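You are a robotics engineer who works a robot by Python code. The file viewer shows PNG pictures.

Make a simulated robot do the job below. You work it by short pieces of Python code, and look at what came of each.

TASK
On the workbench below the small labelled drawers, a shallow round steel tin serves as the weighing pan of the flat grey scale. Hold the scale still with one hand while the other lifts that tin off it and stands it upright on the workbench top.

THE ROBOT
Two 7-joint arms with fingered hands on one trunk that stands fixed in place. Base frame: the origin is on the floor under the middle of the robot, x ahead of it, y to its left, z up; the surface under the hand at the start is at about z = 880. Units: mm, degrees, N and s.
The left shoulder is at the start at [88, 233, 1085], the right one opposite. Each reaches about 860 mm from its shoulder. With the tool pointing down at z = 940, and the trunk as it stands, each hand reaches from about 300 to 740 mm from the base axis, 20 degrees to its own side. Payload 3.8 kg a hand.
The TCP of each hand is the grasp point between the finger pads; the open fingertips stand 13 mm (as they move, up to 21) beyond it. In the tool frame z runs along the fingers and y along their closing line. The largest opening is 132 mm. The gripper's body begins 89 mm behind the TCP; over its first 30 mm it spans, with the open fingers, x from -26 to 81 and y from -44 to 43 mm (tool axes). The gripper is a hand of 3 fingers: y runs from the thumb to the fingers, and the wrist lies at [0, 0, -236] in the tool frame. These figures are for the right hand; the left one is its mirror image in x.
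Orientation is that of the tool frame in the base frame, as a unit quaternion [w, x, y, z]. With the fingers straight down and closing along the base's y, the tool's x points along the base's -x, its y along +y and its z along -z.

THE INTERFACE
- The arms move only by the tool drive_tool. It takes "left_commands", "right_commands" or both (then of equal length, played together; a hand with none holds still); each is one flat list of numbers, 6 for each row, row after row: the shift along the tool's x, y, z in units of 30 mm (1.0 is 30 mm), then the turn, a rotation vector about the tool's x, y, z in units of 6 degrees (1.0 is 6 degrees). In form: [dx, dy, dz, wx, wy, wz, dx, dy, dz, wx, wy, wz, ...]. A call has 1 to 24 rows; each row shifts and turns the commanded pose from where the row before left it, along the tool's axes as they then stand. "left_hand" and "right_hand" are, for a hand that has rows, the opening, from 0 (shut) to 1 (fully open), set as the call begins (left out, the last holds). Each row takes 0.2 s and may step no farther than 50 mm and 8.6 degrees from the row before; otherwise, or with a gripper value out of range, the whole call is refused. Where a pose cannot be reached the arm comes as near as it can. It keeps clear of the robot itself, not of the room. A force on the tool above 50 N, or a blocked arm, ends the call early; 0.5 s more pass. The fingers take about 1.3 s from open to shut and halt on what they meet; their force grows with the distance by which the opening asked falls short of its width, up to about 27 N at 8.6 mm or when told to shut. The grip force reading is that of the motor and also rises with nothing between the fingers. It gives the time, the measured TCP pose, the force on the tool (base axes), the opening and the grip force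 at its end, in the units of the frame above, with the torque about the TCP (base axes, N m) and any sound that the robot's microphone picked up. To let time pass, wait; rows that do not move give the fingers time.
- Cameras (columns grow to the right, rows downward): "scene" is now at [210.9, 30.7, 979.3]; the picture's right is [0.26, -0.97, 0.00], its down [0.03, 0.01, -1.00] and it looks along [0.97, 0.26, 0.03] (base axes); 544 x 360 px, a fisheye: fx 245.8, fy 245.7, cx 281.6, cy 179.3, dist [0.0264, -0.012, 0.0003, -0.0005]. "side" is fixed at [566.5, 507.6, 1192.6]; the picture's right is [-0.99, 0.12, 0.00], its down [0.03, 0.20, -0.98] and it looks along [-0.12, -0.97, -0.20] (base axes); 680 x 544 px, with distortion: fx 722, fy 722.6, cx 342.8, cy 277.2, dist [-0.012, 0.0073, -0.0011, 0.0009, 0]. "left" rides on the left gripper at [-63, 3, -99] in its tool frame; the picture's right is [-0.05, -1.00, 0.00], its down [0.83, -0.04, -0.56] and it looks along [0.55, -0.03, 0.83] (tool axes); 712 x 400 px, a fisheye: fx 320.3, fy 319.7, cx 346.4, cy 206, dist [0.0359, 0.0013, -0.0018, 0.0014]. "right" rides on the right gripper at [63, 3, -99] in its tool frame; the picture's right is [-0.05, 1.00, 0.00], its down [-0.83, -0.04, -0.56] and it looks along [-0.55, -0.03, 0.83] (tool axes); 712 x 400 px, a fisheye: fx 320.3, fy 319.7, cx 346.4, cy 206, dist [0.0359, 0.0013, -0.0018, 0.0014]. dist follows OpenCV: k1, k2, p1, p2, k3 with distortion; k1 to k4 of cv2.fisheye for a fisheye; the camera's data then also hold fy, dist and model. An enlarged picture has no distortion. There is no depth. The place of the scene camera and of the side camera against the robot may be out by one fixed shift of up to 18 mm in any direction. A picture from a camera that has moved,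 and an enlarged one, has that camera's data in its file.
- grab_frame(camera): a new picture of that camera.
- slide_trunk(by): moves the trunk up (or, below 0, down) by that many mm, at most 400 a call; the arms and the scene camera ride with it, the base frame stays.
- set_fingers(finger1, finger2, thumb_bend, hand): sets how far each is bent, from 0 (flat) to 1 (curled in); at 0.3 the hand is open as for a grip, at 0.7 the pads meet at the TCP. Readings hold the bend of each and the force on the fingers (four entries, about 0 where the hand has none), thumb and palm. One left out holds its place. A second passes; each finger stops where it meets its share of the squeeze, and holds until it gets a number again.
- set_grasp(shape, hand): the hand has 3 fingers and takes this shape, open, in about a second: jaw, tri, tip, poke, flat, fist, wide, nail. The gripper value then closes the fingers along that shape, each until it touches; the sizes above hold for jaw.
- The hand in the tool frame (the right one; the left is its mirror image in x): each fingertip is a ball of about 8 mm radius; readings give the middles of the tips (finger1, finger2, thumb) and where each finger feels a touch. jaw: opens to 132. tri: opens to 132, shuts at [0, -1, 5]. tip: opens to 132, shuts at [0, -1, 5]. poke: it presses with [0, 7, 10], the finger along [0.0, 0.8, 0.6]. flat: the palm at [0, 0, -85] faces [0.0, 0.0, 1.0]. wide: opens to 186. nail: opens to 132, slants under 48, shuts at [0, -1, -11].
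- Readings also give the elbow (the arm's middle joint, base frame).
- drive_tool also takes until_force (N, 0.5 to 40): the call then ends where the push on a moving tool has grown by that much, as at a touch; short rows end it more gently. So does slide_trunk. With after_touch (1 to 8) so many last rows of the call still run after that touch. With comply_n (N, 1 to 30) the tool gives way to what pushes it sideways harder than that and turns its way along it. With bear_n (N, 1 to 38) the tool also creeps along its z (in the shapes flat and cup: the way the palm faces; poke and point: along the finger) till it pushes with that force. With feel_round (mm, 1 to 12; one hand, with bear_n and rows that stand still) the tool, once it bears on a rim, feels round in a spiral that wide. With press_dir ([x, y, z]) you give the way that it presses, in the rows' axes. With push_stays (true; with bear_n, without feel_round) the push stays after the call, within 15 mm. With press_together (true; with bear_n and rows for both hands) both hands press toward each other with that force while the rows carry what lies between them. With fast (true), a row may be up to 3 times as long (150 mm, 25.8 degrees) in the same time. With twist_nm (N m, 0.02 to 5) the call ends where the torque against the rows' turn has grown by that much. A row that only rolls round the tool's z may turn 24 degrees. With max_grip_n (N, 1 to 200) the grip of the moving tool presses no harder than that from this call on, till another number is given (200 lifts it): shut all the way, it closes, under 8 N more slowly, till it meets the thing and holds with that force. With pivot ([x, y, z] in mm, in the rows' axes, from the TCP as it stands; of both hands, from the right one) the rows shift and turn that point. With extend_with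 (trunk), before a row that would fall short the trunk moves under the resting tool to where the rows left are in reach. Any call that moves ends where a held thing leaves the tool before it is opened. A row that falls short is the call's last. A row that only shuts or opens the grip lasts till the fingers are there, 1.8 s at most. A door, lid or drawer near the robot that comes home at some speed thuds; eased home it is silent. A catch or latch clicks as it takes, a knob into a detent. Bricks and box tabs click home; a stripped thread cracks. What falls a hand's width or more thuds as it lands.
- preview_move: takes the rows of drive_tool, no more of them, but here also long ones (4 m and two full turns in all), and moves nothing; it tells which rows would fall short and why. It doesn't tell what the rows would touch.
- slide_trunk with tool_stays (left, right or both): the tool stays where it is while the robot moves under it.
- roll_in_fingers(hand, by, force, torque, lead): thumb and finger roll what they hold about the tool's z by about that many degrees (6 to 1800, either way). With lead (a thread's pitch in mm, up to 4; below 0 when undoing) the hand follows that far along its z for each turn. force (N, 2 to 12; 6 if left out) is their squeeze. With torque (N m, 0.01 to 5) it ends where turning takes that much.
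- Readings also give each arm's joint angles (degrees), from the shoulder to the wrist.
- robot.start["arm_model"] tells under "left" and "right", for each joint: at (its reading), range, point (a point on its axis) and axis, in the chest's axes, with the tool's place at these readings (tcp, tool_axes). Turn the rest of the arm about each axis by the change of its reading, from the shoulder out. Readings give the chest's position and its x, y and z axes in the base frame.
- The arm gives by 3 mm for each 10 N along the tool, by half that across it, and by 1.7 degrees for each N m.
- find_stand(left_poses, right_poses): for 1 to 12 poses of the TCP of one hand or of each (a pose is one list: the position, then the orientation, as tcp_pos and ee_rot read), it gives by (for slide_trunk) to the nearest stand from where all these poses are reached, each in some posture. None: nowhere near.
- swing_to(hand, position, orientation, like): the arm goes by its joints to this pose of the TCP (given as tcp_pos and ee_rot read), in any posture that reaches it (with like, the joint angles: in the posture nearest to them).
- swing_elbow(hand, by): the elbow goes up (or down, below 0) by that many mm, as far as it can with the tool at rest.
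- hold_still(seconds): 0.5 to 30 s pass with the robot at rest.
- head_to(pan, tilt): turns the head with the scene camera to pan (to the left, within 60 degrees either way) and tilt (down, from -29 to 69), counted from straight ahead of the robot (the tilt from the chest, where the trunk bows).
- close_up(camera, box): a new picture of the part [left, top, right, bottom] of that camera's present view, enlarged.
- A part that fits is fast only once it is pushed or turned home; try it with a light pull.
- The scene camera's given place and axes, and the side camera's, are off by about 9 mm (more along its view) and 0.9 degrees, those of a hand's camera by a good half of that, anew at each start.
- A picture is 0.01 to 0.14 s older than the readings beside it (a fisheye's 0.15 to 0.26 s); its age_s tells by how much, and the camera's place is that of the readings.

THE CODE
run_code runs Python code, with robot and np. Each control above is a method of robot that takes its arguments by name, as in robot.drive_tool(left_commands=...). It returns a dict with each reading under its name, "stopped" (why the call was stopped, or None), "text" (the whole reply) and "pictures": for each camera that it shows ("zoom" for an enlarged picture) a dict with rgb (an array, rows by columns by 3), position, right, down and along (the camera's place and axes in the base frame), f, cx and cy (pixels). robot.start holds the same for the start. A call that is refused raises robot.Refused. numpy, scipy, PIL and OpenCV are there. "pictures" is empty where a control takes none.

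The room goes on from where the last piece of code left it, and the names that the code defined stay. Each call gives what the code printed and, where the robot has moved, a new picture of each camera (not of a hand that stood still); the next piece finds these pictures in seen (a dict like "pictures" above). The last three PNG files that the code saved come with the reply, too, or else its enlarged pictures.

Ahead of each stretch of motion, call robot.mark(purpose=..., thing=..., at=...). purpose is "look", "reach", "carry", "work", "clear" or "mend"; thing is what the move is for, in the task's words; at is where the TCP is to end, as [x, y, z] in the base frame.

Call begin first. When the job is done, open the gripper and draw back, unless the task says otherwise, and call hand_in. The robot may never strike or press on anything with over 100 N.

Request:
begin()

```text
The code runs in /workdir/runs/start0.
t: 0.0
left_tcp_pos: [433.5, 71.3, 1081.5]
left_ee_rot: [0.001, 0.0, 1.0, 0.0]
left_contact_force: [0.0, 0.9, -0.7]
left_wrist_torque: [0.01, 0.01, -0.01]
left_width: 131.9
left_finger_force: 0.1
left_shape: jaw
left_bend: [0.3, 0.3, 0.3]
left_finger forces: [0.0, 0.0, 0.1, 0.1, 0.0, 0.1]
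left_fingertips: [[-12.3, 74.0, 5.1], [11.8, 74.2, 5.3], [0.3, -75.4, 4.0]]
left_joint angles: [125.7, 50.8, -52.1, 99.2, -68.8, 115.1, -5.5]
left_elbow: [378.2, 332.7, 1182.4]
right_tcp_pos: [474.4, -375.8, 1187.8]
right_ee_rot: [0.0, 0.0, 1.0, 0.0]
right_contact_force: [0.5, -0.2, 0.0]
right_wrist_torque: [0.0, 0.02, 0.03]
right_width: 132.1
right_finger_force: 0.0
right_shape: jaw
right_bend: [0.3, 0.3, 0.3]
right_finger forces: [0.0, 0.1, 0.0, 0.1, 0.1, 0.0]
right_fingertips: [[11.2, 74.6, 4.8], [-11.9, 74.0, 4.7], [-0.3, -74.4, 4.6]]
right_joint angles: [155.1, 13.1, 91.8, 74.0, 59.1, 115.2, 26.7]
right_elbow: [333.4, -151.8, 1282.5]
trunk travel left (down, up): [-375.0, 107.0]
chest position: [41.5, -0.5, 1074.1]
chest axes: [[0.8929, -0.0002, -0.4503], [0.0002, 1.0, 0.0], [0.4503, -0.0001, 0.8929]]
head pan, tilt: [14.8, -1.5]
at 0 s; pictures: scene, right, left, side
```

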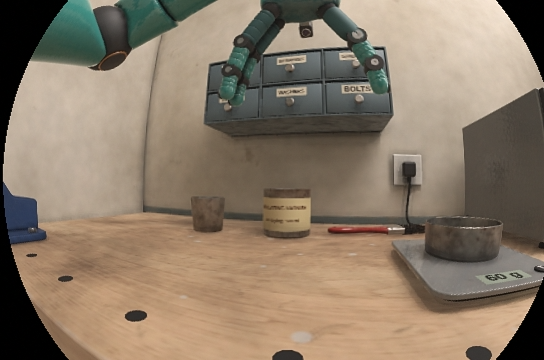

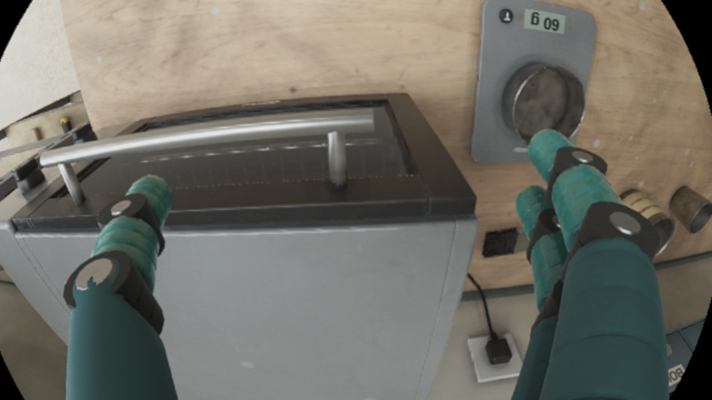

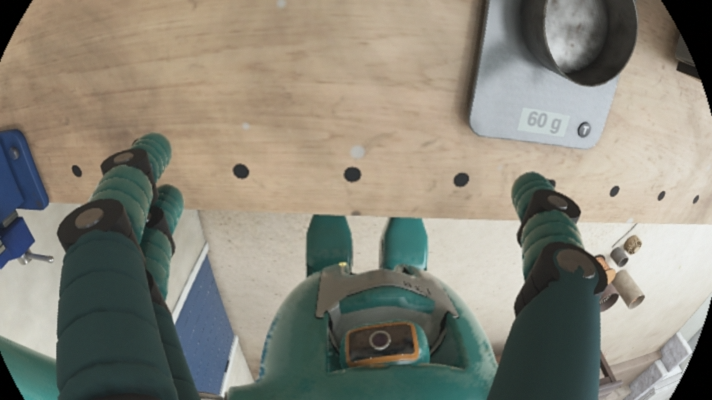

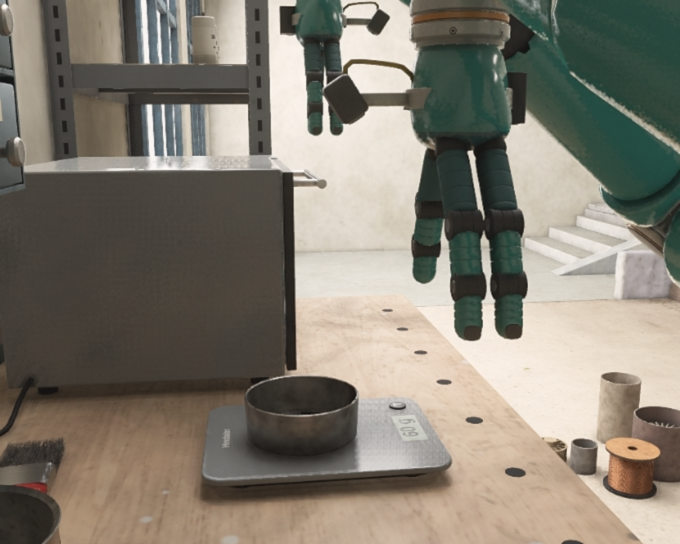

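```python
import numpy as np, json
print(robot.start.keys())
for k,p in robot.start['pictures'].items():
    print(k,{a:(b if a!='rgb' else b.shape) for a,b in p.items()})
print(robot.start['arm_model'])
z1=robot.close_up(camera='side',box=[180,340,480,520])
z2=robot.close_up(camera='scene',box=[374,190,544,320])
z3=robot.close_up(camera='left',box=[440,0,680,170])
for z in (z1,z2,z3):
    print({a:(b if a!='rgb' else b.shape) for a,b in z['pictures']['zoom'].items()})
```

```text
dict_keys(['stopped', 'text', 't', 'left_tcp_pos', 'left_ee_rot', 'left_contact_force', 'left_wrist_torque', 'left_width', 'left_finger_force', 'left_shape', 'left_bend', 'left_finger forces', 'left_fingertips', 'left_joint angles', 'left_elbow', 'right_tcp_pos', 'right_ee_rot', 'right_contact_force', 'right_wrist_torque', 'right_width', 'right_finger_force', 'right_shape', 'right_bend', 'right_finger forces', 'right_fingertips', 'right_joint angles', 'right_elbow', 'trunk travel left (down, up)', 'chest position', 'chest axes', 'head pan, tilt', 'pictures', 'arm_model'])
scene {'position': array([210.9,  30.7, 979.3]), 'right': array([ 0.2556, -0.9668,  0.    ]), 'down': array([ 0.0251,  0.0066, -0.9997]), 'along': array([0.9665, 0.2555, 0.0259]), 'f': 245.8, 'cx': 281.6, 'cy': 179.3, 'fy': 245.7, 'dist': array([ 0.0264, -0.012 ,  0.0003, -0.0005]), 'model': 'fisheye', 'age_s': 0.211, 'rgb': (360, 544, 3)}
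right {'position': array([ 410.9, -370.4, 1287.7]), 'right': array([5.360e-02, 9.985e-01, 8.000e-04]), 'down': array([ 0.8306, -0.045 ,  0.555 ]), 'along': array([ 0.5543, -0.0291, -0.8318]), 'f': 320.3, 'cx': 346.4, 'cy': 206.0, 'fy': 319.7, 'dist': array([ 0.0359,  0.0013, -0.0018,  0.0014]), 'model': 'fisheye', 'age_s': 0.233, 'rgb': (400, 712, 3)}
left {'position': array([ 495.3,   73.7, 1180.8]), 'right': array([ 5.120e-02, -9.987e-01, -1.000e-04]), 'down': array([-0.8312, -0.0427,  0.5543]), 'along': array([-0.5535, -0.0283, -0.8323]), 'f': 320.3, 'cx': 346.4, 'cy': 206.0, 'fy': 319.7, 'dist': array([ 0.0359,  0.0013, -0.0018,  0.0014]), 'model': 'fisheye', 'age_s': 0.173, 'rgb': (400, 712, 3)}
side {'position': array([ 566.5,  507.6, 1192.6]), 'right': array([-0.9923,  0.1239,  0.    ]), 'down': array([ 0.0253,  0.2031, -0.9788]), 'along': array([-0.1213, -0.9713, -0.2046]), 'f': 722.0, 'cx': 342.8, 'cy': 277.2, 'fy': 722.6, 'dist': array([-0.012 ,  0.0073, -0.0011,  0.0009,  0.    ]), 'model': 'radial', 'age_s': 0.107, 'rgb': (544, 680, 3)}
{'left': {'at': [125.73, 50.76, -52.06, 99.25, -68.8, 115.09, -5.55], 'range': [[-66.0, 170.0], [-23.0, 147.0], [-147.0, 147.0], [2.0, 144.0], [-164.0, 164.0], [-115.0, 115.0], [-172.0, 172.0]], 'point': [[20.0, 173.9, 0.0], [36.6, 233.4, 30.9], [102.0, 270.5, 91.6], [254.5, 332.1, 249.0], [263.4, 253.5, 309.6], [240.3, 71.1, 394.3], [265.2, 71.1, 345.2]], 'axis': [[0.0, -0.9553, -0.2955], [-0.584, -0.2399, 0.7755], [-0.6764, -0.3844, -0.6283], [0.7365, -0.3589, -0.5733], [0.1138, 0.9013, -0.4181], [0.888, 0.0965, 0.4496], [-0.4517, 0.0003, 0.8922]], 'slides': [False, False, False, False, False, False, False], 'tcp': [347.1, 71.0, 183.4], 'tool_axes': [[-0.8922, 0.0002, -0.4517], [0.0003, 1.0, -0.0002], [0.4517, -0.0003, -0.8922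]]}, 'right': {'at': [155.1, 13.1, 91.8, 73.98, 59.12, 115.16, 26.74], 'range': [[-66.0, 170.0], [-23.0, 147.0], [-147.0, 147.0], [2.0, 144.0], [-164.0, 164.0], [-115.0, 115.0], [-172.0, 172.0]], 'point': [[20.0, -173.9, 0.0], [28.6, -231.4, 37.2], [69.2, -199.0, 118.7], [165.7, -151.0, 319.2], [193.6, -210.7, 394.0], [228.4, -374.3, 508.0], [253.2, -374.3, 458.8]], 'axis': [[0.0, -0.9553, 0.2955], [0.907, -0.1244, -0.4022], [0.42, 0.3355, 0.8432], [0.9056, -0.0951, -0.4132], [0.1721, -0.8082, 0.5632], [0.7974, 0.45, 0.4021], [0.4503, -0.0001, -0.8929]], 'slides': [False, False, False, False, False, False, False], 'tcp': [334.9, -374.3, 296.9], 'tool_axes': [[-0.8929, -0.0001, -0.4503], [-0.0001, 1.0, -0.0002], [0.4503, -0.0001, -0.8929]]}}
{'position': array([ 566.5,  507.6, 1192.6]), 'right': array([-0.9923,  0.1239,  0.    ]), 'down': array([ 0.0253,  0.2031, -0.9788]), 'along': array([-0.1213, -0.9713, -0.2046]), 'f': 1632.4, 'cx': 369.3, 'cy': -73.6, 'age_s': 0.107, 'rgb': (545, 680, 3)}
{'position': array([210.9,  30.7, 979.3]), 'right': array([ 0.2556, -0.9668,  0.    ]), 'down': array([ 0.0251,  0.0066, -0.9997]), 'along': array([0.9665, 0.2555, 0.0259]), 'f': 259.2, 'cx': -12.1, 'cy': -12.1, 'age_s': 0.211, 'rgb': (544, 544, 3)}
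{'position': array([ 495.3,   73.7, 1180.8]), 'right': array([ 5.120e-02, -9.987e-01, -1.000e-04]), 'down': array([-0.8312, -0.0427,  0.5543]), 'along': array([-0.5535, -0.0283, -0.8323]), 'f': 351.0, 'cx': -40.9, 'cy': 752.7, 'age_s': 0.173, 'rgb': (712, 712, 3)}
at 0 s; pictures: 002_zoom.png, 003_zoom.png, 004_zoom.png
```

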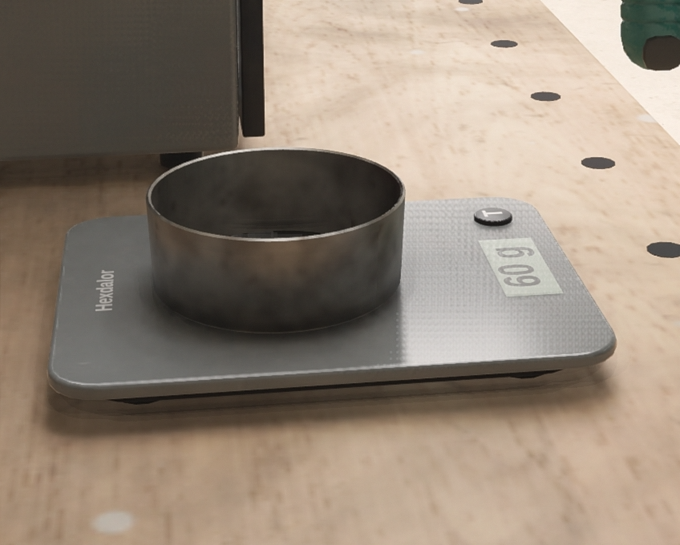

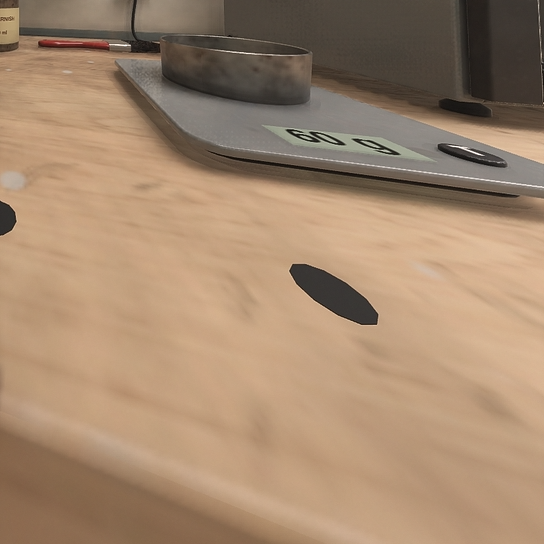

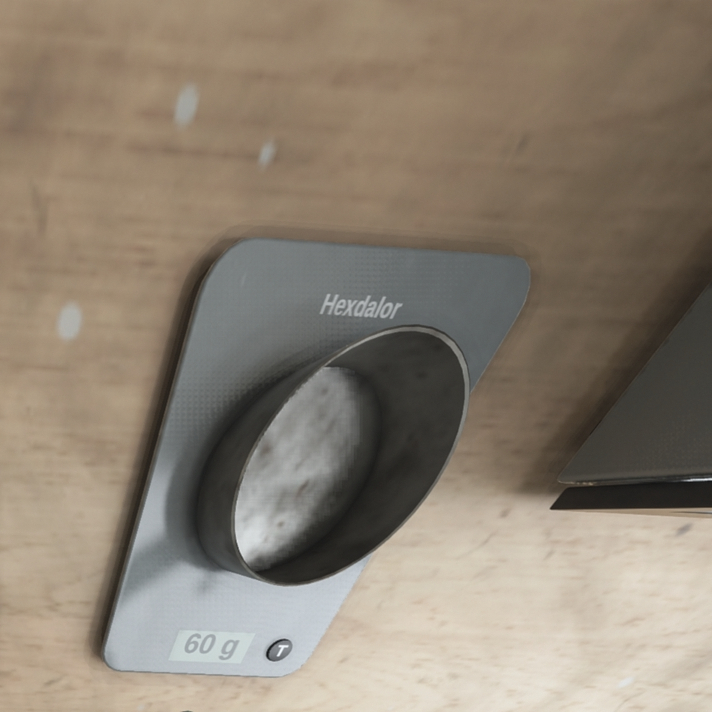

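```python
import cv2
from PIL import Image, ImageDraw
from scipy.spatial.transform import Rotation as Rot
from scipy.optimize import least_squares
def ray(p,u,v):
    fy=p.get('fy',p['f'])
    K=np.array([[p['f'],0,p['cx']],[0,fy,p['cy']],[0,0,1.]])
    pt=np.array([[[u,v]]],float)
    m=p.get('model')
    if m=='fisheye':
        x=(u-p['cx'])/p['f']; y=(v-p['cy'])/fy
        rd=np.hypot(x,y); k=p['dist']; th=rd
        for i in range(30):
            th=rd/(1+k[0]*th**2+k[1]*th**4+k[2]*th**6+k[3]*th**8)
        d=np.array([np.sin(th)*x/rd,np.sin(th)*y/rd,np.cos(th)])
    elif m=='radial':
        q=cv2.undistortPoints(pt,K,np.array(p['dist'])).ravel(); d=np.array([q[0],q[1],1])
    else:
        d=np.array([(u-p['cx'])/p['f'],(v-p['cy'])/fy,1])
    w=d[0]*p['right']+d[1]*p['down']+d[2]*p['along']
    return w/np.linalg.norm(w)
def proj(p,X):
    X=np.atleast_2d(X)-p['position']
    x=X@p['right'];y=X@p['down'];z=X@p['along']
    fy=p.get('fy',p['f']);m=p.get('model')
    if m=='fisheye':
        r=np.hypot(x,y);th=np.arctan2(r,z);k=p['dist']
        rd=th*(1+k[0]*th**2+k[1]*th**4+k[2]*th**6+k[3]*th**8)
        a=x/r*rd;b=y/r*rd
    elif m=='radial':
        a=x/z;b=y/z;k=p['dist'];r2=a*a+b*b;s=1+k[0]*r2+k[1]*r2*r2+k[4]*r2**3
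        a,b=a*s+2*k[2]*a*b+k[3]*(r2+2*a*a),b*s+k[2]*(r2+2*b*b)+2*k[3]*a*b
    else: a=x/z;b=y/z
    return np.c_[a*p['f']+p['cx'],b*fy+p['cy']]
def onz(p,u,v,z):
    d=ray(p,u,v);return p['position']+d*(z-p['position'][2])/d[2]
def tri(obs):
    A=np.zeros((3,3));b=np.zeros(3)
    for p,u,v in obs:
        d=ray(p,u,v);M=np.eye(3)-np.outer(d,d);A+=M;b+=M@p['position']
    X=np.linalg.solve(A,b)
    return X,[round(float(np.linalg.norm(np.cross(X-p['position'],ray(p,u,v)))),1) for p,u,v in obs]
S=robot.start['pictures']
Zs,Zc,Zl=[z['pictures']['zoom'] for z in (z1,z2,z3)]
z4=robot.close_up(camera='right',box=[460,0,620,170]);Zr=z4['pictures']['zoom']
print({a:(b if a!='rgb' else b.shape) for a,b in Zr.items()})
print('T',tri([(Zs,493,215),(Zc,472,153),(Zl,280,650),(S['right'],506,16)]))
print('T',tri([(Zl,280,650),(S['right'],506,16)]))
print('T',tri([(Zl,280,650),(Zs,493,215)]))
for u,v in [(241,171),(352,174),(461,179),(615,191)]: print(onz(S['left'],u,v,880))
for u,v in [(515,472),(474,420),(444,382),(420,352)]: print(onz(S['side'],u,v,880))
for u,v in [(136,316),(287,356),(479,354),(66,279)]: print(onz(S['scene'],u,v,880))
```

```text
{'position': array([ 410.9, -370.4, 1287.7]), 'right': array([5.360e-02, 9.985e-01, 8.000e-04]), 'down': array([ 0.8306, -0.045 ,  0.555 ]), 'along': array([ 0.5543, -0.0291, -0.8318]), 'f': 742.9, 'cx': -275.0, 'cy': 771.8, 'age_s': 0.233, 'rgb': (712, 712, 3)}
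T (array([ 415.63550279, -184.72473065,  902.68118452]), [9.6, 8.5, 6.1, 11.2])
T (array([ 413.83047824, -182.66529412,  905.57671076]), [8.5, 8.5])
T (array([ 424.74637389, -175.43324879,  914.0480928 ]), [0.1, 0.1])
[335.16243988 180.36308923 880.        ]
[336.37339748  59.63230682 880.        ]
[337.83538623 -61.80005405 880.        ]
[ 339.27324242 -306.50259867  880.        ]
[332.30110321 -83.46740761 880.        ]
[ 333.62031123 -205.50640959  880.        ]
[ 334.98497543 -325.97485431  880.        ]
[ 336.83910319 -449.70493624  880.        ]
[325.93792805 174.64350097 880.        ]
[328.96966651  58.67304848 880.        ]
[326.21584845 -57.47909278 880.        ]
[325.98492191 293.39267447 880.        ]
at 0 s; pictures: 005_zoom.png
```

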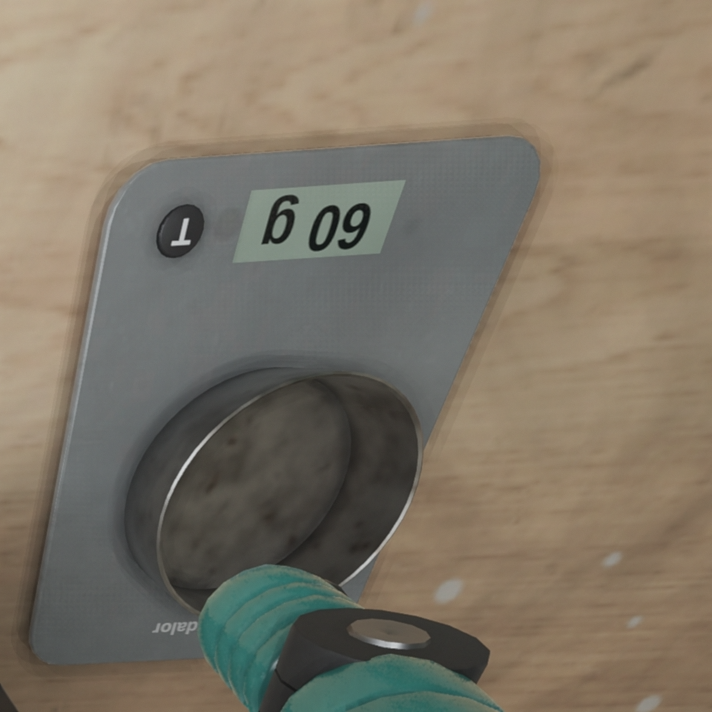

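```python
cams={'side':[S['side'],Zs],'scene':[S['scene'],Zc],'left':[S['left'],Zl],'right':[S['right'],Zr]}
names=list(cams)
def adj(p,c):
    q=dict(p);R=Rot.from_rotvec(np.radians(c[3:6])).as_matrix()
    q['position']=p['position']+c[:3]
    for k in('right','down','along'):q[k]=R@p[k]
    return q
F={ # name:(plane,[(cam,idx,u,v)])
'T':('b',[('side',1,493,215),('scene',1,472,153),('left',1,280,650),('right',1,180,231)]),
'TL':('s',[('left',1,178,630),('right',1,381,253),('side',1,506,297),('scene',1,262,124)]),
'TR':('s',[('left',1,254,633),('right',1,233,263),('side',1,478,240)]),
'BR':('s',[('left',1,241,662),('right',1,252,190),('side',1,527,238),('scene',1,437,162)]),
'BL':('s',[('left',1,168,660),('right',1,406,180),('side',1,563,293),('scene',1,290,143)]),
'h1':('t',[('left',0,241,171),('scene',0,136,316)]),
'h2':('t',[('left',0,352,174),('scene',0,287,356)]),
'h3':('t',[('left',0,461,179),('scene',0,479,354),('side',0,515,472),('scene',1,334,294)]),
'h5':('t',[('left',0,615,191),('side',0,444,382)]),
'h6':('t',[('left',0,661,196),('side',0,420,352)]),
'w1':('t',[('left',1,186,104),('right',1,611,559),('side',0,146,520)]),
'w2':('t',[('left',1,70,320),('side',1,113,521)]),
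'w3':('t',[('left',0,358,151),('scene',0,301,337)]),
}
def initial():
    out={}
    for k,(pl,o) in F.items():
        out[k]=onz(cams[o[0][0]][o[0][1]],o[0][2],o[0][3],{'t':880,'s':900,'b':902}[pl])
        print(k,[np.round(onz(cams[a][i],u,v,{'t':880,'s':900,'b':902}[pl])[:2]).tolist() for a,i,u,v in o])
    return out
X0=initial()
for u,v in [(449,590),(611,559),(634,622),(648,704)]: print(onz(Zr,u,v,880))
for u,v in [(186,104),(266,154),(70,320)]: print(onz(Zl,u,v,880))
for u,v in [(146,520),(166,493),(230,540)]: print(onz(S['side'],u,v,880))
```

```text
T [[419.0, -205.0], [396.0, -165.0], [421.0, -187.0], [405.0, -178.0]]
TL [[432.0, -100.0], [418.0, -89.0], [430.0, -120.0], [410.0, -91.0]]
TR [[433.0, -161.0], [418.0, -151.0], [430.0, -181.0]]
BR [[410.0, -162.0], [393.0, -152.0], [408.0, -181.0], [386.0, -143.0]]
BL [[408.0, -102.0], [393.0, -90.0], [406.0, -120.0], [388.0, -89.0]]
h1 [[335.0, 180.0], [326.0, 175.0]]
h2 [[336.0, 60.0], [329.0, 59.0]]
h3 [[338.0, -62.0], [326.0, -57.0], [332.0, -83.0], [326.0, -58.0]]
h5 [[339.0, -307.0], [335.0, -326.0]]
h6 [[339.0, -427.0], [337.0, -450.0]]
w1 [[660.0, -23.0], [568.0, 113.0], [659.0, -40.0]]
w2 [[592.0, 16.0], [591.0, -3.0]]
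w3 [[363.0, 55.0], [351.0, 55.0]]
[580.95443275  32.31210285 880.        ]
[567.54387597 113.41832202 880.        ]
[606.54774145 149.30409157 880.        ]
[663.02027125 191.83753411 880.        ]
[659.85583222 -22.68699917 880.        ]
[649.10338327 -66.50802271 880.        ]
[592.02062816  15.90682513 880.        ]
[659.30480125 -39.95820508 880.        ]
[648.16781105 -83.14948618 880.        ]
[590.72755191  -2.48202543 880.        ]
at 0 s; pictures: none, as the robot has not moved
```

```python
F['w1']=('t',[('left',1,186,104),('side',0,146,520)])
F['w2']=('t',[('left',1,70,320),('side',1,113,521),('right',1,449,590)])
F['w4']=('t',[('left',1,266,154),('side',0,166,493)])
keys=list(F)
rim={('side',1):[(147,198),(160,176),(200,157),(275,148),(340,153),(385,168),(405,190),(390,213),(345,232),(275,240),(210,235),(165,219)],
('left',1):[(420,326),(460,350),(469,390),(456,445),(420,501),(370,552),(300,584),(258,577),(234,535),(240,480),(270,423),(330,361),(380,333)],
('right',1):[(160,530),(178,476),(225,422),(290,383),(345,373),(395,390),(421,445),(410,505),(378,551),(170,590)],
('scene',1):[(160,39),(312,53)]}
def unpack(x):
    C={n:x[6*i:6*i+6] for i,n in enumerate(names)}
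    o=24;zt,zs=x[o:o+2];o+=2
    P={}
    for k in keys:
        pl=F[k][0];P[k]=np.array([x[o],x[o+1],{'t':zt,'s':zs,'b':zs+2.5}[pl]]);o+=2
    return C,zt,zs,P,x[o:o+4]
def res(x):
    C,zt,zs,P,tin=unpack(x);r=[]
    for n in names:
        sp,sa=(7,0.6) if n in('side','scene') else (3.0,0.35)
        r+=list(C[n][:3]/sp)+list(C[n][3:]/sa)
    r.append((zt-880)/4)
    for k in keys:
        for a,i,u,v in F[k][1]:
            p=adj(cams[a][i],C[a]);r+=list((proj(p,P[k])[0]-[u,v])/(1.5 if i else 0.8))
    for (a,i),pts in rim.items():
        if a=='scene':continue
        p=adj(cams[a][i],C[a])
        for u,v in pts:
            X=onz(p,u,v,tin[2]);r.append((np.hypot(*(X[:2]-tin[:2]))-tin[3])/1.0)
    return np.array(r)
x0=np.r_[np.zeros(24),880,900,np.concatenate([X0[k][:2] if k in X0 else [649,-66] for k in keys]),520,-120,940,48]
sol=least_squares(res,x0,loss='soft_l1')
C,zt,zs,P,tin=unpack(sol.x)
np.set_printoptions(precision=1,suppress=True)
print(C,zt,zs,tin,sol.cost);print(P)
A={n:[adj(p,C[n]) for p in cams[n]] for n in names}
print('scale outline')
for u,v in [(250,238),(380,246),(500,254),(520,300),(480,380),(350,590),(320,640),(270,675),(130,671),(110,630),(150,480),(200,300)]: print('L',onz(A['left'][1],u,v,zs))
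for u,v in [(160,160),(320,148),(500,137),(532,190),(440,410),(110,220),(70,430),(34,630),(60,662),(180,659)]: print('R',onz(A['right'][1],u,v,zs))
print('oven')
print(tri([(A['side'][1],262,135),(A['left'][1],551,509)]))
print(tri([(A['side'][0],283,172),(A['right'][0],476,219)]))
print(tri([(A['side'][0],292,172),(A['right'][0],474,198)]))
print(tri([(A['side'][0],323,184),(A['right'][0],374,121)]))
print('jar',onz(A['scene'][0],287,237,zt),'cup',onz(A['scene'][0],208,232,zt),'brush',onz(A['scene'][0],330,234,zt),onz(A['side'][0],30,445,zt))
```

```text
{'side': array([-1.6,  8.9, -5. , -0.2,  0.1, -0.3]), 'scene': array([-2.1,  0.6,  7.3, -0.5, -0.3, -0.1]), 'left': array([-3. ,  0. ,  1.2, -0.1,  0.5, -0.1]), 'right': array([ 7.6, -1.3, -4.8, -0.6, -0.2, -0.1])} 882.7953493976971 901.7000548221997 [ 519.3 -131.5  941.6   53.5] 20.43595705065339
{'T': array([ 414.6, -187.7,  904.2]), 'TL': array([ 426.5, -101.7,  901.7]), 'TR': array([ 426.7, -161.7,  901.7]), 'BR': array([ 402.8, -162.1,  901.7]), 'BL': array([ 402.8, -101.6,  901.7]), 'h1': array([329.5, 180.1, 882.8]), 'h2': array([332.5,  59.5, 882.8]), 'h3': array([331.1, -63.3, 882.8]), 'h5': array([ 331.6, -306.4,  882.8]), 'h6': array([ 332.1, -428. ,  882.8]), 'w1': array([652.3, -22.5, 882.8]), 'w2': array([585.4,  15.1, 882.8]), 'w3': array([357.2,  55.3, 882.8]), 'w4': array([641.5, -65.9, 882.8])}
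scale outline
L [609.6 -61.8 901.7]
L [ 610.4 -126.4  901.7]
L [ 611.  -187.1  901.7]
L [ 597.5 -210.8  901.7]
L [ 568.8 -215.7  901.7]
L [ 460.3 -215.9  901.7]
L [ 423.8 -216.7  901.7]
L [ 393.4 -193.   901.7]
L [391.2 -74.3 901.7]
L [423.4 -47.9 901.7]
L [516.  -46.3 901.7]
L [589.4 -46.  901.7]
R [ 390.9 -201.3  901.7]
R [ 390.7 -139.8  901.7]
R [391.3 -71.5 901.7]
R [408.8 -50.3 901.7]
R [489.2 -48.6 901.7]
R [ 409.2 -216.6  901.7]
R [ 488.7 -216.8  901.7]
R [ 589.3 -216.   901.7]
R [ 609.4 -198.2  901.7]
R [ 610.9 -132.1  901.7]
oven
(array([ 513.8, -310.2,  905.1]), [0.0, 0.0])
(array([ 525.8, -304.3, 1140.6]), [0.6, 0.6])
(array([ 514. , -307.3, 1139.5]), [1.1, 1.1])
(array([ 473.8, -361.9, 1122. ]), [0.3, 0.3])
jar [694.  146.3 882.8] cup [678.1 323.1 882.8] brush [746.8  61.7 882.8] [ 784.7 -179.3  882.8]
at 0 s; pictures: none, as the robot has not moved
```

```python
from scipy.spatial.transform import Slerp
from scipy.interpolate import CubicSpline
def Q(q): return Rot.from_quat([q[1],q[2],q[3],q[0]])
def toq(R): q=R.as_quat(); return [float(q[3]),float(q[0]),float(q[1]),float(q[2])]
def pose(r,h): return np.array(r[h+'_tcp_pos'],float),Q(r[h+'_ee_rot'])
def rows_from(p0,R0,poses):
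    out=[];p,R=p0,R0
    for pn,Rn in poses:
        out+=list(R.inv().apply(pn-p)/30)+list(np.degrees((R.inv()*Rn).as_rotvec())/6);p,R=pn,Rn
    return [float(v) for v in out]
def ease(n):
    t=np.arange(1,n+1)/n; return 0.45*t+0.55*(3*t*t-2*t**3)
def bez(pts,n,R0,R1,rend=1.0):
    pts=np.array(pts,float);tt=np.linspace(0,1,400)
    from math import comb
    k=len(pts)-1
    B=sum(comb(k,i)*((1-tt)**(k-i)*tt**i)[:,None]*pts[i] for i in range(k+1))
    s=np.r_[0,np.cumsum(np.linalg.norm(np.diff(B,axis=0),axis=1))];s/=s[-1]
    sl=Slerp([0,1],Rot.concatenate([R0,R1]))
    return [(np.array([np.interp(e,s,B[:,j]) for j in range(3)]),sl(min(1,e/rend))) for e in ease(n)]
RD=Q([0,0,1,0])
Rr=Rot.from_euler('z',22,degrees=True)*Rot.from_euler('y',-24,degrees=True)*RD
# level thumb and finger1
for ph in (-7,7):
    Rt=Rr*Rot.from_euler('x',ph,degrees=True)
    print(ph,Rt.apply([[12,26,13],[-12,26,13],[0,-27,12],[0,0,-236],[95,0,-85]]))
Rr=Rr*Rot.from_euler('x',-6.5,degrees=True)
if abs(Rr.apply([12,26,13])[2]-Rr.apply([0,-27,12])[2])>3: Rr=Rr*Rot.from_euler('x',13,degrees=True)
print(Rr.as_matrix().round(2).tolist())
r=robot.start
pr,Rr0=pose(r,'right');pl,Rl0=pose(r,'left')
PR=bez([pr,[420,-260,1185],[415,-130,1080],[418,-124,950]],14,Rr0,Rr,0.9)
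PL=bez([pl,[490,0,1075],[519,-110,1050],[519,-131,1005]],14,Rl0,RD)
for a,b in zip(PR,PL): print(a[0],b[0])
rr=rows_from(pr,Rr0,PR);rl=rows_from(pl,Rl0,PL)
print(np.linalg.norm(np.reshape(rr,(-1,6))[:,:3],axis=1)*30)
print(robot.preview_move(right_commands=rr,left_commands=rl)['text'])
zz=robot.close_up(camera='scene',box=[200,0,410,130])
```

```text
-7 [[ -16.8   22.8  -13.8]
 [   3.6   31.    -4. ]
 [  15.2  -21.2  -13.9]
 [ -77.6  -62.4  214. ]
 [-108.4  -55.    38.4]]
7 [[ -13.2   20.8  -19.6]
 [   7.2   29.    -9.8]
 [  13.8  -24.9   -7.9]
 [ -99.1   -9.   214. ]
 [-116.2  -35.8   38.4]]
[[-0.85, -0.41, 0.33], [-0.34, 0.9, 0.26], [-0.41, 0.1, -0.91]]
[ 468.1 -361.7 1187. ] [ 439.4   63.6 1080.7]
[ 460.2 -342.5 1184.3] [ 447.    52.9 1079.5]
[ 451.7 -318.9 1178.7] [ 455.6   39.4 1077.7]
[ 443.3 -292.4 1169.4] [ 464.8   23.7 1075.2]
[ 435.9 -264.2 1155.9] [ 474.     6.  1071.8]
[ 429.6 -235.9 1138.3] [ 482.9  -12.9 1067.7]
[ 424.7 -208.9 1116.8] [ 491.2  -32.5 1062.6]
[ 421.2 -184.5 1092.1] [ 498.7  -52.2 1056.5]
[ 419.  -163.8 1065.3] [ 505.2  -71.2 1049.5]
[ 417.8 -147.6 1037.7] [ 510.5  -88.9 1041.5]
[ 417.3 -136.  1010.7] [ 514.6 -104.5 1032.5]
[ 417.4 -128.9  986.1] [ 517.3 -117.1 1022.9]
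[ 417.7 -125.3  965.4] [ 518.7 -126.  1013.3]
[ 418. -124.  950.] [ 519. -131. 1005.]
[15.5 21.  25.6 29.3 32.1 33.9 34.9 34.9 33.9 32.1 29.3 25.6 21.  15.5]
right hand would fall short: row 9, 10, 11, 12, 13 (row 9: joint 1, 2 at its end (1 is at the shoulder); short by 35.0 mm and 3.0 degrees; another posture of the arm reaches the last pose; with extend_with the robot looks for a place from which the rows are in reach)
left fingertips at the last pose, as now bent (base frame): [[531.0, -57.0, 1000.0], [507.0, -57.0, 1000.0], [519.0, -206.0, 1001.0]]
right fingertips at the last pose, as now bent (base frame): [[378.0, -58.0, 949.0], [398.0, -50.0, 959.0], [450.0, -189.0, 940.0]]
at 0 s; pictures: scene, side, 007_zoom.png
```

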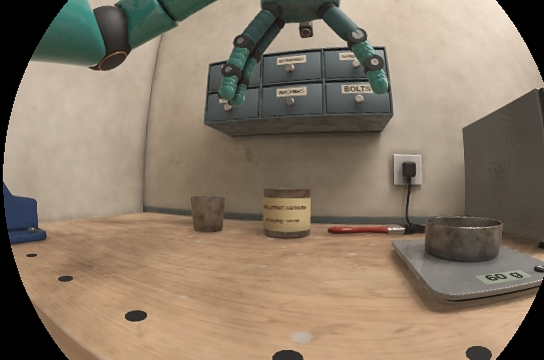

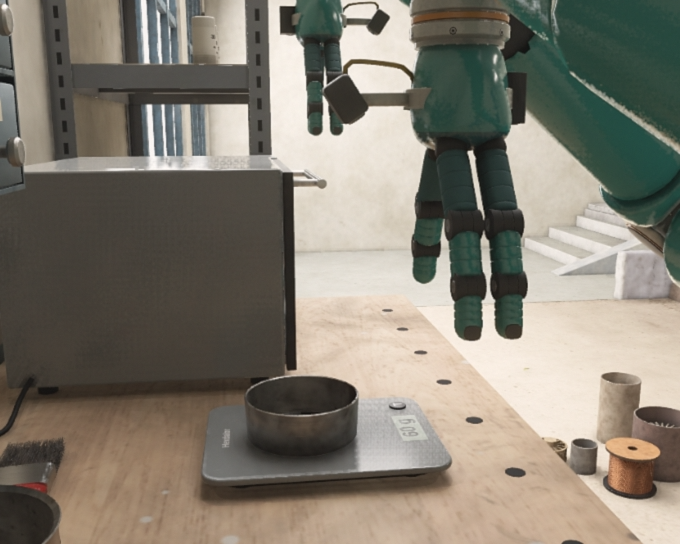

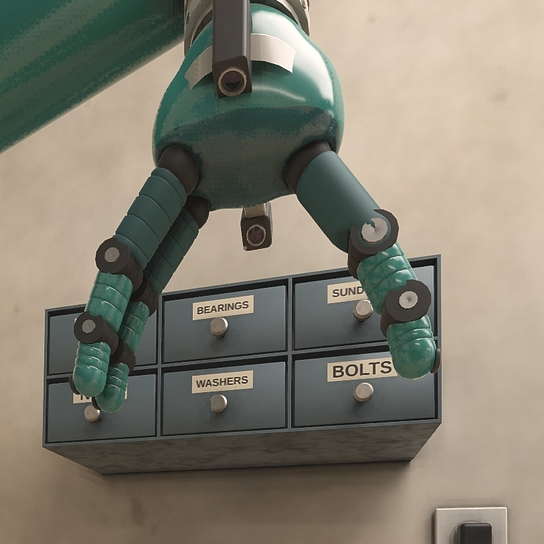

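```python
AM=robot.start['arm_model']
CP=np.array(r['chest position']);CA=np.array(r['chest axes'])  # rows are axes
def fk(h,q,CP=CP,CA=CA):
    m=AM[h];R=np.eye(3);t=np.zeros(3);pts=[]
    for i in range(7):
        a=np.array(m['axis'][i]);a/=np.linalg.norm(a);p=np.array(m['point'][i])
        pts.append(R@p+t)
        Ri=Rot.from_rotvec(a*np.radians(q[i]-m['at'][i])).as_matrix()
        t=R@(p-Ri@p)+t;R=R@Ri
    tcp=R@np.array(m['tcp'])+t;T=R@np.array(m['tool_axes']).T
    return CP+CA.T@tcp,Rot.from_matrix(CA.T@T),np.array([CP+CA.T@p for p in pts])
for h in('left','right'):
    p,R,pts=fk(h,AM[h]['at']);print(p,toq(R));print(pts)
def ik(h,p,R,q0,w=0.02):
    lo,hi=np.array(AM[h]['range']).T
    def f(q):
        a,B,_=fk(h,q);return np.r_[a-p,np.degrees((B.inv()*R).as_rotvec())*3,w*(q-q0)]
    s=least_squares(f,np.clip(q0,lo+.01,hi-.01),bounds=(lo,hi));return s.x,np.linalg.norm(s.fun[:6])
rng=np.random.default_rng(0)
lo,hi=np.array(AM['right']['range']).T
out=[]
for i in range(40):
    q,e=ik('right',np.array([418,-124,930.]),Rr,rng.uniform(lo,hi),0.003)
    if e<1: out.append((q,fk('right',q)[2][3]))
for q,e in sorted(out,key=lambda a:a[1][2]):print(q,e)
q=np.array(AM['right']['at'])
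for p,R in PR:
    q,e=ik('right',p,R,q);print(q,round(e,1),fk('right',q)[2][3])
q=np.array(AM['left']['at'])
for p,R in PL+[(np.array([519,-131,930.]),RD)]:
    q,e=ik('left',p,R,q);print(q,round(e,1),fk('left',q)[2][3])
```

```text
[ 434.    70.4 1081.6] [0.0007825809209289205, 0.00020034775477285324, 0.9999996619043638, -0.00015368486333813984]
[[  59.4  173.4 1065.1]
 [  88.1  232.9 1085.2]
 [ 173.9  270.  1110. ]
 [ 380.9  331.5 1181.8]
 [ 416.2  252.9 1231.9]
 [ 433.6   70.5 1318. ]
 [ 433.8   70.5 1262.9]]
[ 474.2 -374.9 1188.4] [-6.8030896921480636e-09, 3.606426870925395e-05, 0.9999999976339456, -5.8578812547106355e-05]
[[  59.3 -174.4 1065.1]
 [  83.7 -231.9 1094.4]
 [ 156.7 -199.5 1148.9]
 [ 333.2 -151.6 1284.5]
 [ 391.7 -211.3 1338.7]
 [ 474.1 -374.9 1424.8]
 [ 474.1 -374.9 1369.7]]
[  74.3   49.   -16.5  139.2 -104.9  115.   149.1] [ 330.4 -408.9  946.9]
[  74.3   49.   -16.5  139.2   75.1 -115.   -30.9] [ 330.4 -409.   947. ]
[  74.3   49.   -16.5  139.2   75.1 -115.   -30.9] [ 330.4 -409.   947. ]
[  75.1   51.3  -18.   139.3 -103.9  112.6  149.8] [ 329.3 -417.   956.6]
[  76.1   53.9  -19.9  139.3   77.1 -109.8  -29.5] [ 327.8 -425.9  968.2]
[  76.5   54.6  -20.5  139.4 -102.6  108.9  150.7] [ 327.3 -428.5  971.9]
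[ 93.4  74.4 -44.8 140.3  84.  -84.5 -25.2] [ 305.3 -475.7 1084.8]
[105.   79.5 -59.2 140.7  85.4 -75.8 -24.4] [ 294.7 -479.9 1127.8]
[122.6  82.8 -80.2 141.2 -93.7  66.1 156.4] [ 282.2 -476.5 1175.9]
[126.8  83.1 -85.2 141.2 -93.5  64.  156.6] [ 279.4 -474.6 1186.2]
[-32.7 135.8  72.5 132.9 -86.9  54.4 150.9] [ 242.4 -456.9 1221.5]
[ 142.2   82.5 -103.4  141.1  -93.1   56.4  157.1] [ 269.3 -464.7 1222.6]
[-31.4 135.9  71.2 132.9 -86.6  53.8 150.9] [ 241.6 -455.8 1224.1]
[-18.8 138.6  57.6 133.3  97.  -47.2 -29.9] [ 231.6 -442.  1252.4]
[-14.5 140.1  52.7 133.4 -81.5  44.5 149.6] [ 227.5 -435.3 1263.2]
[-11.3 141.3  49.1 133.6 -80.2  42.3 149.2] [ 224.  -429.5 1271.8]
[ -1.5 147.   37.5 134.1 -74.6  34.2 146.3] [ 210.7 -404.1 1301.8]
[ 170.    73.3 -137.4  140.2  -90.6   37.9  157.8] [ 245.1 -420.6 1302.3]
[155.9  10.4  91.8  77.9  59.1 114.8  25. ] 0.0 [ 327.9 -136.6 1284.4]
[157.1   6.7  91.9  82.9  59.2 114.4  22.9] 0.0 [ 319.9 -116.1 1283.1]
[158.2   2.2  92.1  88.7  59.8 114.   20.7] 0.0 [ 309.7  -92.2 1279.5]
[159.3  -2.9  92.5  95.   60.9 113.5  18.7] 0.0 [ 297.5  -66.4 1272.6]
[160.1  -8.3  93.2 101.5  62.6 113.   16.8] 0.0 [ 283.9  -40.3 1262. ]
[160.6 -14.   94.2 108.   65.2 112.4  15.2] 0.0 [ 269.5  -15.3 1247.4]
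[160.7 -19.8  95.4 114.3  68.7 111.8  13.7] 0.0 [ 254.9    7.5 1229.4]
[170.  -23.  109.3 119.8  70.  103.   15. ] 1.6 [ 215.9   23.3 1244.4]
[170.  -23.  114.  123.   74.2 102.3  11.3] 15.3 [ 217.3   23.6 1242.4]
[170.  -23.  119.4 126.6  79.  100.4   6.8] 24.6 [ 218.7   24.2 1240.1]
[170.  -23.  125.  130.4  84.2  97.6   1.9] 29.3 [ 220.    24.9 1237.6]
[170.  -23.  130.4 133.7  89.4  94.5  -2.9] 30.2 [ 220.9   25.7 1235.1]
[170.  -23.  135.  135.2  92.8  91.2  -4.4] 29.8 [ 221.6   26.5 1232.9]
[170.  -23.  138.4 136.3  95.5  88.5  -5.7] 28.3 [ 221.9   27.1 1231.3]
[126.   49.5 -52.6  97.6 -69.7 115.   -6.2] 0.0 [ 383.2  324.5 1181.9]
[126.5  47.6 -53.4  95.1 -71.  114.8  -7.1] 0.0 [ 386.3  313.6 1182.2]
[127.1  45.2 -54.4  92.  -72.5 114.5  -8.2] 0.0 [ 389.6  299.9 1182.5]
[127.8  42.4 -55.5  88.4 -74.  114.   -9.4] 0.0 [ 392.6  283.9 1182.8]
[128.6  39.3 -56.7  84.4 -75.7 113.4 -10.8] 0.0 [ 395.   266.  1183.1]
[129.4  36.  -57.8  80.  -77.3 112.7 -12.3] 0.0 [ 396.5  246.7 1183.1]
[130.2  32.5 -59.   75.4 -78.8 111.8 -14. ] 0.0 [ 396.9  226.5 1182.8]
[131.   29.  -60.1  70.6 -80.2 110.9 -15.6] 0.0 [ 396.1  206.  1182. ]
[131.7  25.5 -61.1  65.7 -81.5 109.8 -17.4] 0.0 [ 394.1  185.8 1180.6]
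[132.2  22.2 -62.1  61.1 -82.7 108.8 -19. ] 0.0 [ 391.3  166.7 1178.4]
[132.6  19.1 -62.9  57.  -83.6 107.7 -20.5] 0.0 [ 388.1  149.9 1175.3]
[132.6  16.6 -63.6  53.8 -84.4 106.6 -21.6] 0.0 [ 385.2  136.4 1171.4]
[132.4  14.9 -64.2  51.9 -85.  105.6 -22.2] 0.0 [ 383.4  127.6 1167. ]
[131.9  14.  -64.6  51.3 -85.5 104.8 -22.3] 0.0 [ 383.   123.5 1162.8]
[124.4  14.8 -67.5  58.6 -88.7  98.8 -19. ] 0.0 [ 395.5  137.4 1120.2]
at 0 s; pictures: none, as the robot has not moved
```

```python
def Rtilt(az,t,yaw):
    # wrist lies toward azimuth az (deg, base), tilt t from vertical, yaw about tool axis
    ax=np.array([-np.sin(np.radians(az)),np.cos(np.radians(az)),0])
    return Rot.from_rotvec(ax*np.radians(t))*Rot.from_euler('z',yaw,degrees=True)*RD
import time
for az,t in [(-150,15),(-120,20),(-120,30),(-105,25),(-105,35),(-95,30),(-95,40),(-110,45)]:
    Rt=Rtilt(az,t,0)
    tgt=np.array([420,-120,915.])
    PP=bez([pr,[420,-290,1185],[415,-150,1080],tgt],16,Rr0,Rt,0.9)
    tx=robot.preview_move(right_commands=rows_from(pr,Rr0,PP))['text']
    q=np.array(AM['right']['at']);em=0
    for p,R in PP:
        q,e=ik('right',p,R,q);em=max(em,e)
    print(az,t,'wrist',tgt+Rt.apply([0,0,-236]),q,round(em,1),fk('right',q)[2][3]);print('   ',tx.split('\n')[0])
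print(robot.preview_move(right_commands=rows_from(pr,Rr0,PP)).keys())
```

```text
-150 15 wrist [ 367.1 -150.5 1143. ] [170.  -23.  145.9 128.6  89.1  79.   27.4] 34.4 [ 222.4   28.7 1227.8]
    right hand would fall short: row 10, 11, 12, 13, 14, 15, 16 (row 10: joint 1, 2 at its end (1 is at the shoulder); short by 34.0 mm and 1.0 degrees; another posture of the arm reaches the last pose; with extend_with the robot looks for a place from which the rows are in reach)
-120 20 wrist [ 379.6 -189.9 1136.8] [170.  -23.  145.4 131.1  91.9  83.2  25.4] 10.9 [ 222.4   28.5 1228. ]
    right hand would fall short: row 11, 12, 13, 15 (row 11: joint 1, 2 at its end (1 is at the shoulder); short by 20.0 mm and 1.0 degrees; another posture of the arm reaches the last pose; with extend_with the robot looks for a place from which the rows are in reach)
-120 30 wrist [ 361.  -222.2 1119.4] [167.6 -23.  143.8 137.4 101.4  88.8  17. ] 0.0 [ 231.    27.2 1221. ]
    every row is in reach
-105 25 wrist [ 394.2 -216.3 1128.9] [165.  -23.  140.5 130.4  92.6  91.3  24.4] 0.0 [ 239.9   25.4 1213.7]
    every row is in reach
-105 35 wrist [ 385.  -250.8 1108.3] [154.3 -23.  131.5 133.1 100.3 105.7  17.2] 0.0 [ 272.6   17.4 1177.9]
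    every row is in reach
-95 30 wrist [ 409.7 -237.6 1119.4] [155.6 -23.  131.8 127.7  93.5 103.3  23.1] 0.0 [ 268.9   18.4 1183. ]
    every row is in reach
-95 40 wrist [ 406.8 -271.1 1095.8] [150.3 -18.  130.9 128.3  97.  111.1  16.7] 0.0 [ 299.    -4.2 1176.2]
    every row is in reach
-110 45 wrist [ 362.9 -276.8 1081.9] [149.3 -19.8 131.5 137.3 108.1 113.4   8.9] 0.0 [ 296.     2.  1166.3]
    every row is in reach
dict_keys(['stopped', 'text', 'every row is in reach', 'right fingertips at the last pose, as now bent (base frame)', 'pictures'])
at 0 s; pictures: scene, side
```

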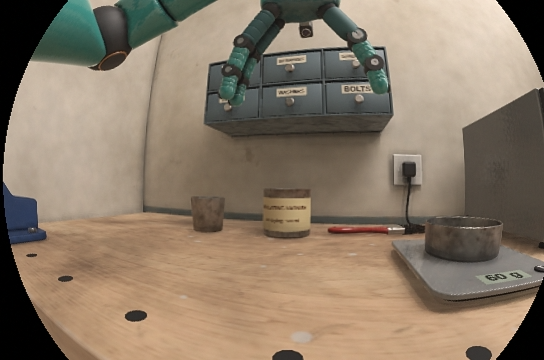

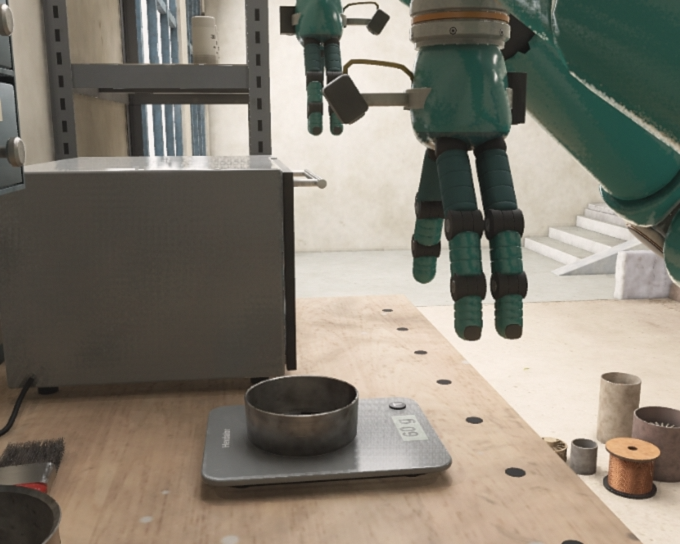

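```python
def boxd(P,lo_,hi_):
    P=np.atleast_2d(P);return np.linalg.norm(np.maximum(0,np.maximum(np.array(lo_)-P,P-np.array(hi_))),axis=1)
def hand_sph(p,R,h,half=75):
    s=1 if h=='right' else -1
    L=[([12,half,5],12),([-12,half,5],12),([0,-half,5],12),([12,(half+50)/2,-40],16),([-12,(half+50)/2,-40],16),([0,-(half+50)/2,-40],18),([0,0,-115],48),([0,0,-160],48),([0,0,-200],50),([0,0,-236],55),([75*s,0,-108],30)]
    return np.array([p+R.apply(a) for a,b in L]),np.array([b for a,b in L])
def arm_sph(h,q,half=75):
    p,R,pts=fk(h,q);c,rad=hand_sph(p,R,h,half)
    e=[pts[3]+(pts[5]-pts[3])*t for t in np.linspace(0,1,7)]+[pts[1]+(pts[3]-pts[1])*t for t in np.linspace(.3,1,6)]
    return np.r_[c,e],np.r_[rad,[55]*13]
def clear(h,q,half=75):
    c,rad=arm_sph(h,q,half)
    return min((boxd(c,[510,-750,880],[830,-303,1142])-rad).min(),(boxd(c,[462,-750,1108],[520,-355,1136])-rad).min())
def armarm(qr,ql,hr=30,hl=75):
    a,ra=arm_sph('right',qr,hr);b,rb=arm_sph('left',ql,hl)
    return (np.linalg.norm(a[:,None]-b[None],axis=2)-ra[:,None]-rb[None]).min()
q0=np.array(AM['right']['at']);ql0=np.array(AM['left']['at'])
qlg,_=ik('left',np.array([519,-131,930.]),RD,np.array([124.4,14.8,-67.5,58.6,-88.7,98.8,-19.]))
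print('start clearance',clear('right',q0))
for az,t,yaw in [(-141,25,22),(-130,25,40),(-130,25,70),(-130,25,100),(-130,25,140),(-120,25,30),(-120,30,60),(-120,30,150)]:
    Rt=Rtilt(az,t,yaw)
    for seed in ([125,75,-75,130,-90,65,156-yaw],[140,65,-95,130,-90,65,156-yaw]):
        tg=np.array([420,-120,975.])
        q1,e=ik('right',tg,Rt,np.array(seed,float))
        q2,e2=ik('right',np.array([420,-120,918.]),Rt,q1)
        path=[q0+(q1-q0)*s for s in np.linspace(0,1,21)]
        T=np.array([fk('right',q)[0] for q in path])
        d=(tg-T[0])/np.linalg.norm(tg-T[0]);dev=np.linalg.norm(np.cross(T-T[0],d),axis=1).max()
        print(az,t,yaw,q1,round(e,1),'q4 end',round(q2[3]),'oven',round(min(clear('right',q) for q in path)),'dev',round(dev),'minz',round(T[:,2].min()),'left0',round(min(armarm(q,ql0,75) for q in path)),'hands',round(armarm(q2,qlg)))
    print(T[::2].round().tolist())
```

```text
start clearance 35.40532685621292
-141 25 22 [126.5  83.2 -75.3 137.8 -84.5  69.8 154.2] 0.0 q4 end 141 oven 35 dev 498 minz 975 left0 44 hands 44
-141 25 22 [141.8  83.9 -93.5 137.9 -83.2  62.5 153.4] 0.0 q4 end 141 oven 35 dev 533 minz 975 left0 42 hands 44
[[474.0, -375.0, 1188.0], [340.0, -481.0, 1241.0], [180.0, -497.0, 1292.0], [47.0, -425.0, 1330.0], [-19.0, -295.0, 1347.0], [-4.0, -154.0, 1339.0], [78.0, -45.0, 1303.0], [193.0, 8.0, 1242.0], [306.0, 2.0, 1162.0], [387.0, -48.0, 1070.0], [420.0, -120.0, 975.0]]
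-130 25 40 [124.8  85.2 -74.9 135.7 -79.9  66.7 131.2] 0.0 q4 end 139 oven 35 dev 502 minz 975 left0 34 hands 39
-130 25 40 [140.3  85.9 -93.4 135.8 -78.2  59.9 129.7] 0.0 q4 end 139 oven 35 dev 538 minz 975 left0 24 hands 39
[[474.0, -375.0, 1188.0], [342.0, -483.0, 1241.0], [183.0, -503.0, 1292.0], [48.0, -433.0, 1333.0], [-20.0, -305.0, 1354.0], [-7.0, -163.0, 1349.0], [73.0, -50.0, 1315.0], [190.0, 6.0, 1254.0], [304.0, 3.0, 1171.0], [387.0, -47.0, 1075.0], [420.0, -120.0, 975.0]]
-130 25 70 [124.8  85.2 -74.9 135.7 -79.9  66.7 101.2] 0.0 q4 end 139 oven 35 dev 502 minz 975 left0 10 hands 39
-130 25 70 [140.3  85.9 -93.4 135.8 -78.2  59.9  99.7] 0.0 q4 end 139 oven 35 dev 538 minz 975 left0 -1 hands 39
[[474.0, -375.0, 1188.0], [342.0, -483.0, 1241.0], [183.0, -503.0, 1292.0], [48.0, -433.0, 1333.0], [-20.0, -305.0, 1354.0], [-7.0, -163.0, 1349.0], [73.0, -50.0, 1315.0], [190.0, 6.0, 1254.0], [304.0, 3.0, 1171.0], [387.0, -47.0, 1075.0], [420.0, -120.0, 975.0]]
-130 25 100 [124.8  85.2 -74.9 135.7 -79.9  66.7  71.2] 0.0 q4 end 139 oven 35 dev 502 minz 975 left0 8 hands 39
-130 25 100 [140.3  85.9 -93.4 135.8 -78.2  59.9  69.7] 0.0 q4 end 139 oven 35 dev 538 minz 975 left0 4 hands 39
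[[474.0, -375.0, 1188.0], [342.0, -483.0, 1241.0], [183.0, -503.0, 1292.0], [48.0, -433.0, 1333.0], [-20.0, -305.0, 1354.0], [-7.0, -163.0, 1349.0], [73.0, -50.0, 1315.0], [190.0, 6.0, 1254.0], [304.0, 3.0, 1171.0], [387.0, -47.0, 1075.0], [420.0, -120.0, 975.0]]
-130 25 140 [124.8  85.2 -74.9 135.6 -79.9  66.7  31.2] 0.0 q4 end 139 oven 35 dev 502 minz 975 left0 -14 hands 27
-130 25 140 [140.3  85.9 -93.4 135.8 -78.2  59.9  29.7] 0.0 q4 end 139 oven 35 dev 538 minz 975 left0 -14 hands 27
[[474.0, -375.0, 1188.0], [342.0, -483.0, 1241.0], [183.0, -503.0, 1292.0], [48.0, -433.0, 1333.0], [-20.0, -305.0, 1354.0], [-7.0, -163.0, 1349.0], [73.0, -50.0, 1315.0], [190.0, 6.0, 1254.0], [304.0, 3.0, 1171.0], [387.0, -47.0, 1075.0], [420.0, -120.0, 975.0]]
-120 25 30 [123.3  86.1 -74.7 133.1 -75.   65.2 136.4] 0.0 q4 end 136 oven 35 dev 504 minz 975 left0 40 hands 33
-120 25 30 [138.7  86.8 -93.2 133.2 -72.8  58.8 134.3] 0.0 q4 end 136 oven 35 dev 539 minz 975 left0 30 hands 33
[[474.0, -375.0, 1188.0], [345.0, -485.0, 1240.0], [187.0, -507.0, 1293.0], [52.0, -442.0, 1336.0], [-18.0, -315.0, 1360.0], [-9.0, -173.0, 1358.0], [69.0, -57.0, 1326.0], [185.0, 3.0, 1265.0], [301.0, 3.0, 1179.0], [386.0, -46.0, 1079.0], [420.0, -120.0, 975.0]]
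-120 30 60 [121.4  90.  -74.6 135.7 -76.7  59.2 105.4] 0.0 q4 end 139 oven 35 dev 511 minz 975 left0 17 hands 40
-120 30 60 [137.5  90.5 -93.6 135.9 -75.1  53.5 103.7] 0.0 q4 end 139 oven 35 dev 545 minz 975 left0 6 hands 40
[[474.0, -375.0, 1188.0], [342.0, -489.0, 1239.0], [180.0, -512.0, 1291.0], [43.0, -442.0, 1335.0], [-26.0, -311.0, 1360.0], [-11.0, -166.0, 1360.0], [74.0, -51.0, 1328.0], [194.0, 6.0, 1267.0], [311.0, 2.0, 1181.0], [392.0, -49.0, 1080.0], [420.0, -120.0, 975.0]]
-120 30 150 [121.4  89.9 -74.6 135.7 -76.7  59.3  15.4] 0.0 q4 end 139 oven 35 dev 511 minz 975 left0 -11 hands 23
-120 30 150 [137.5  90.5 -93.6 135.8 -75.1  53.5  13.7] 0.0 q4 end 139 oven 35 dev 545 minz 975 left0 -14 hands 23
[[474.0, -375.0, 1188.0], [342.0, -489.0, 1239.0], [180.0, -512.0, 1291.0], [43.0, -442.0, 1335.0], [-26.0, -311.0, 1360.0], [-11.0, -166.0, 1360.0], [74.0, -51.0, 1328.0], [194.0, 6.0, 1267.0], [311.0, 2.0, 1181.0], [392.0, -49.0, 1080.0], [420.0, -120.0, 975.0]]
at 0 s; pictures: none, as the robot has not moved
```

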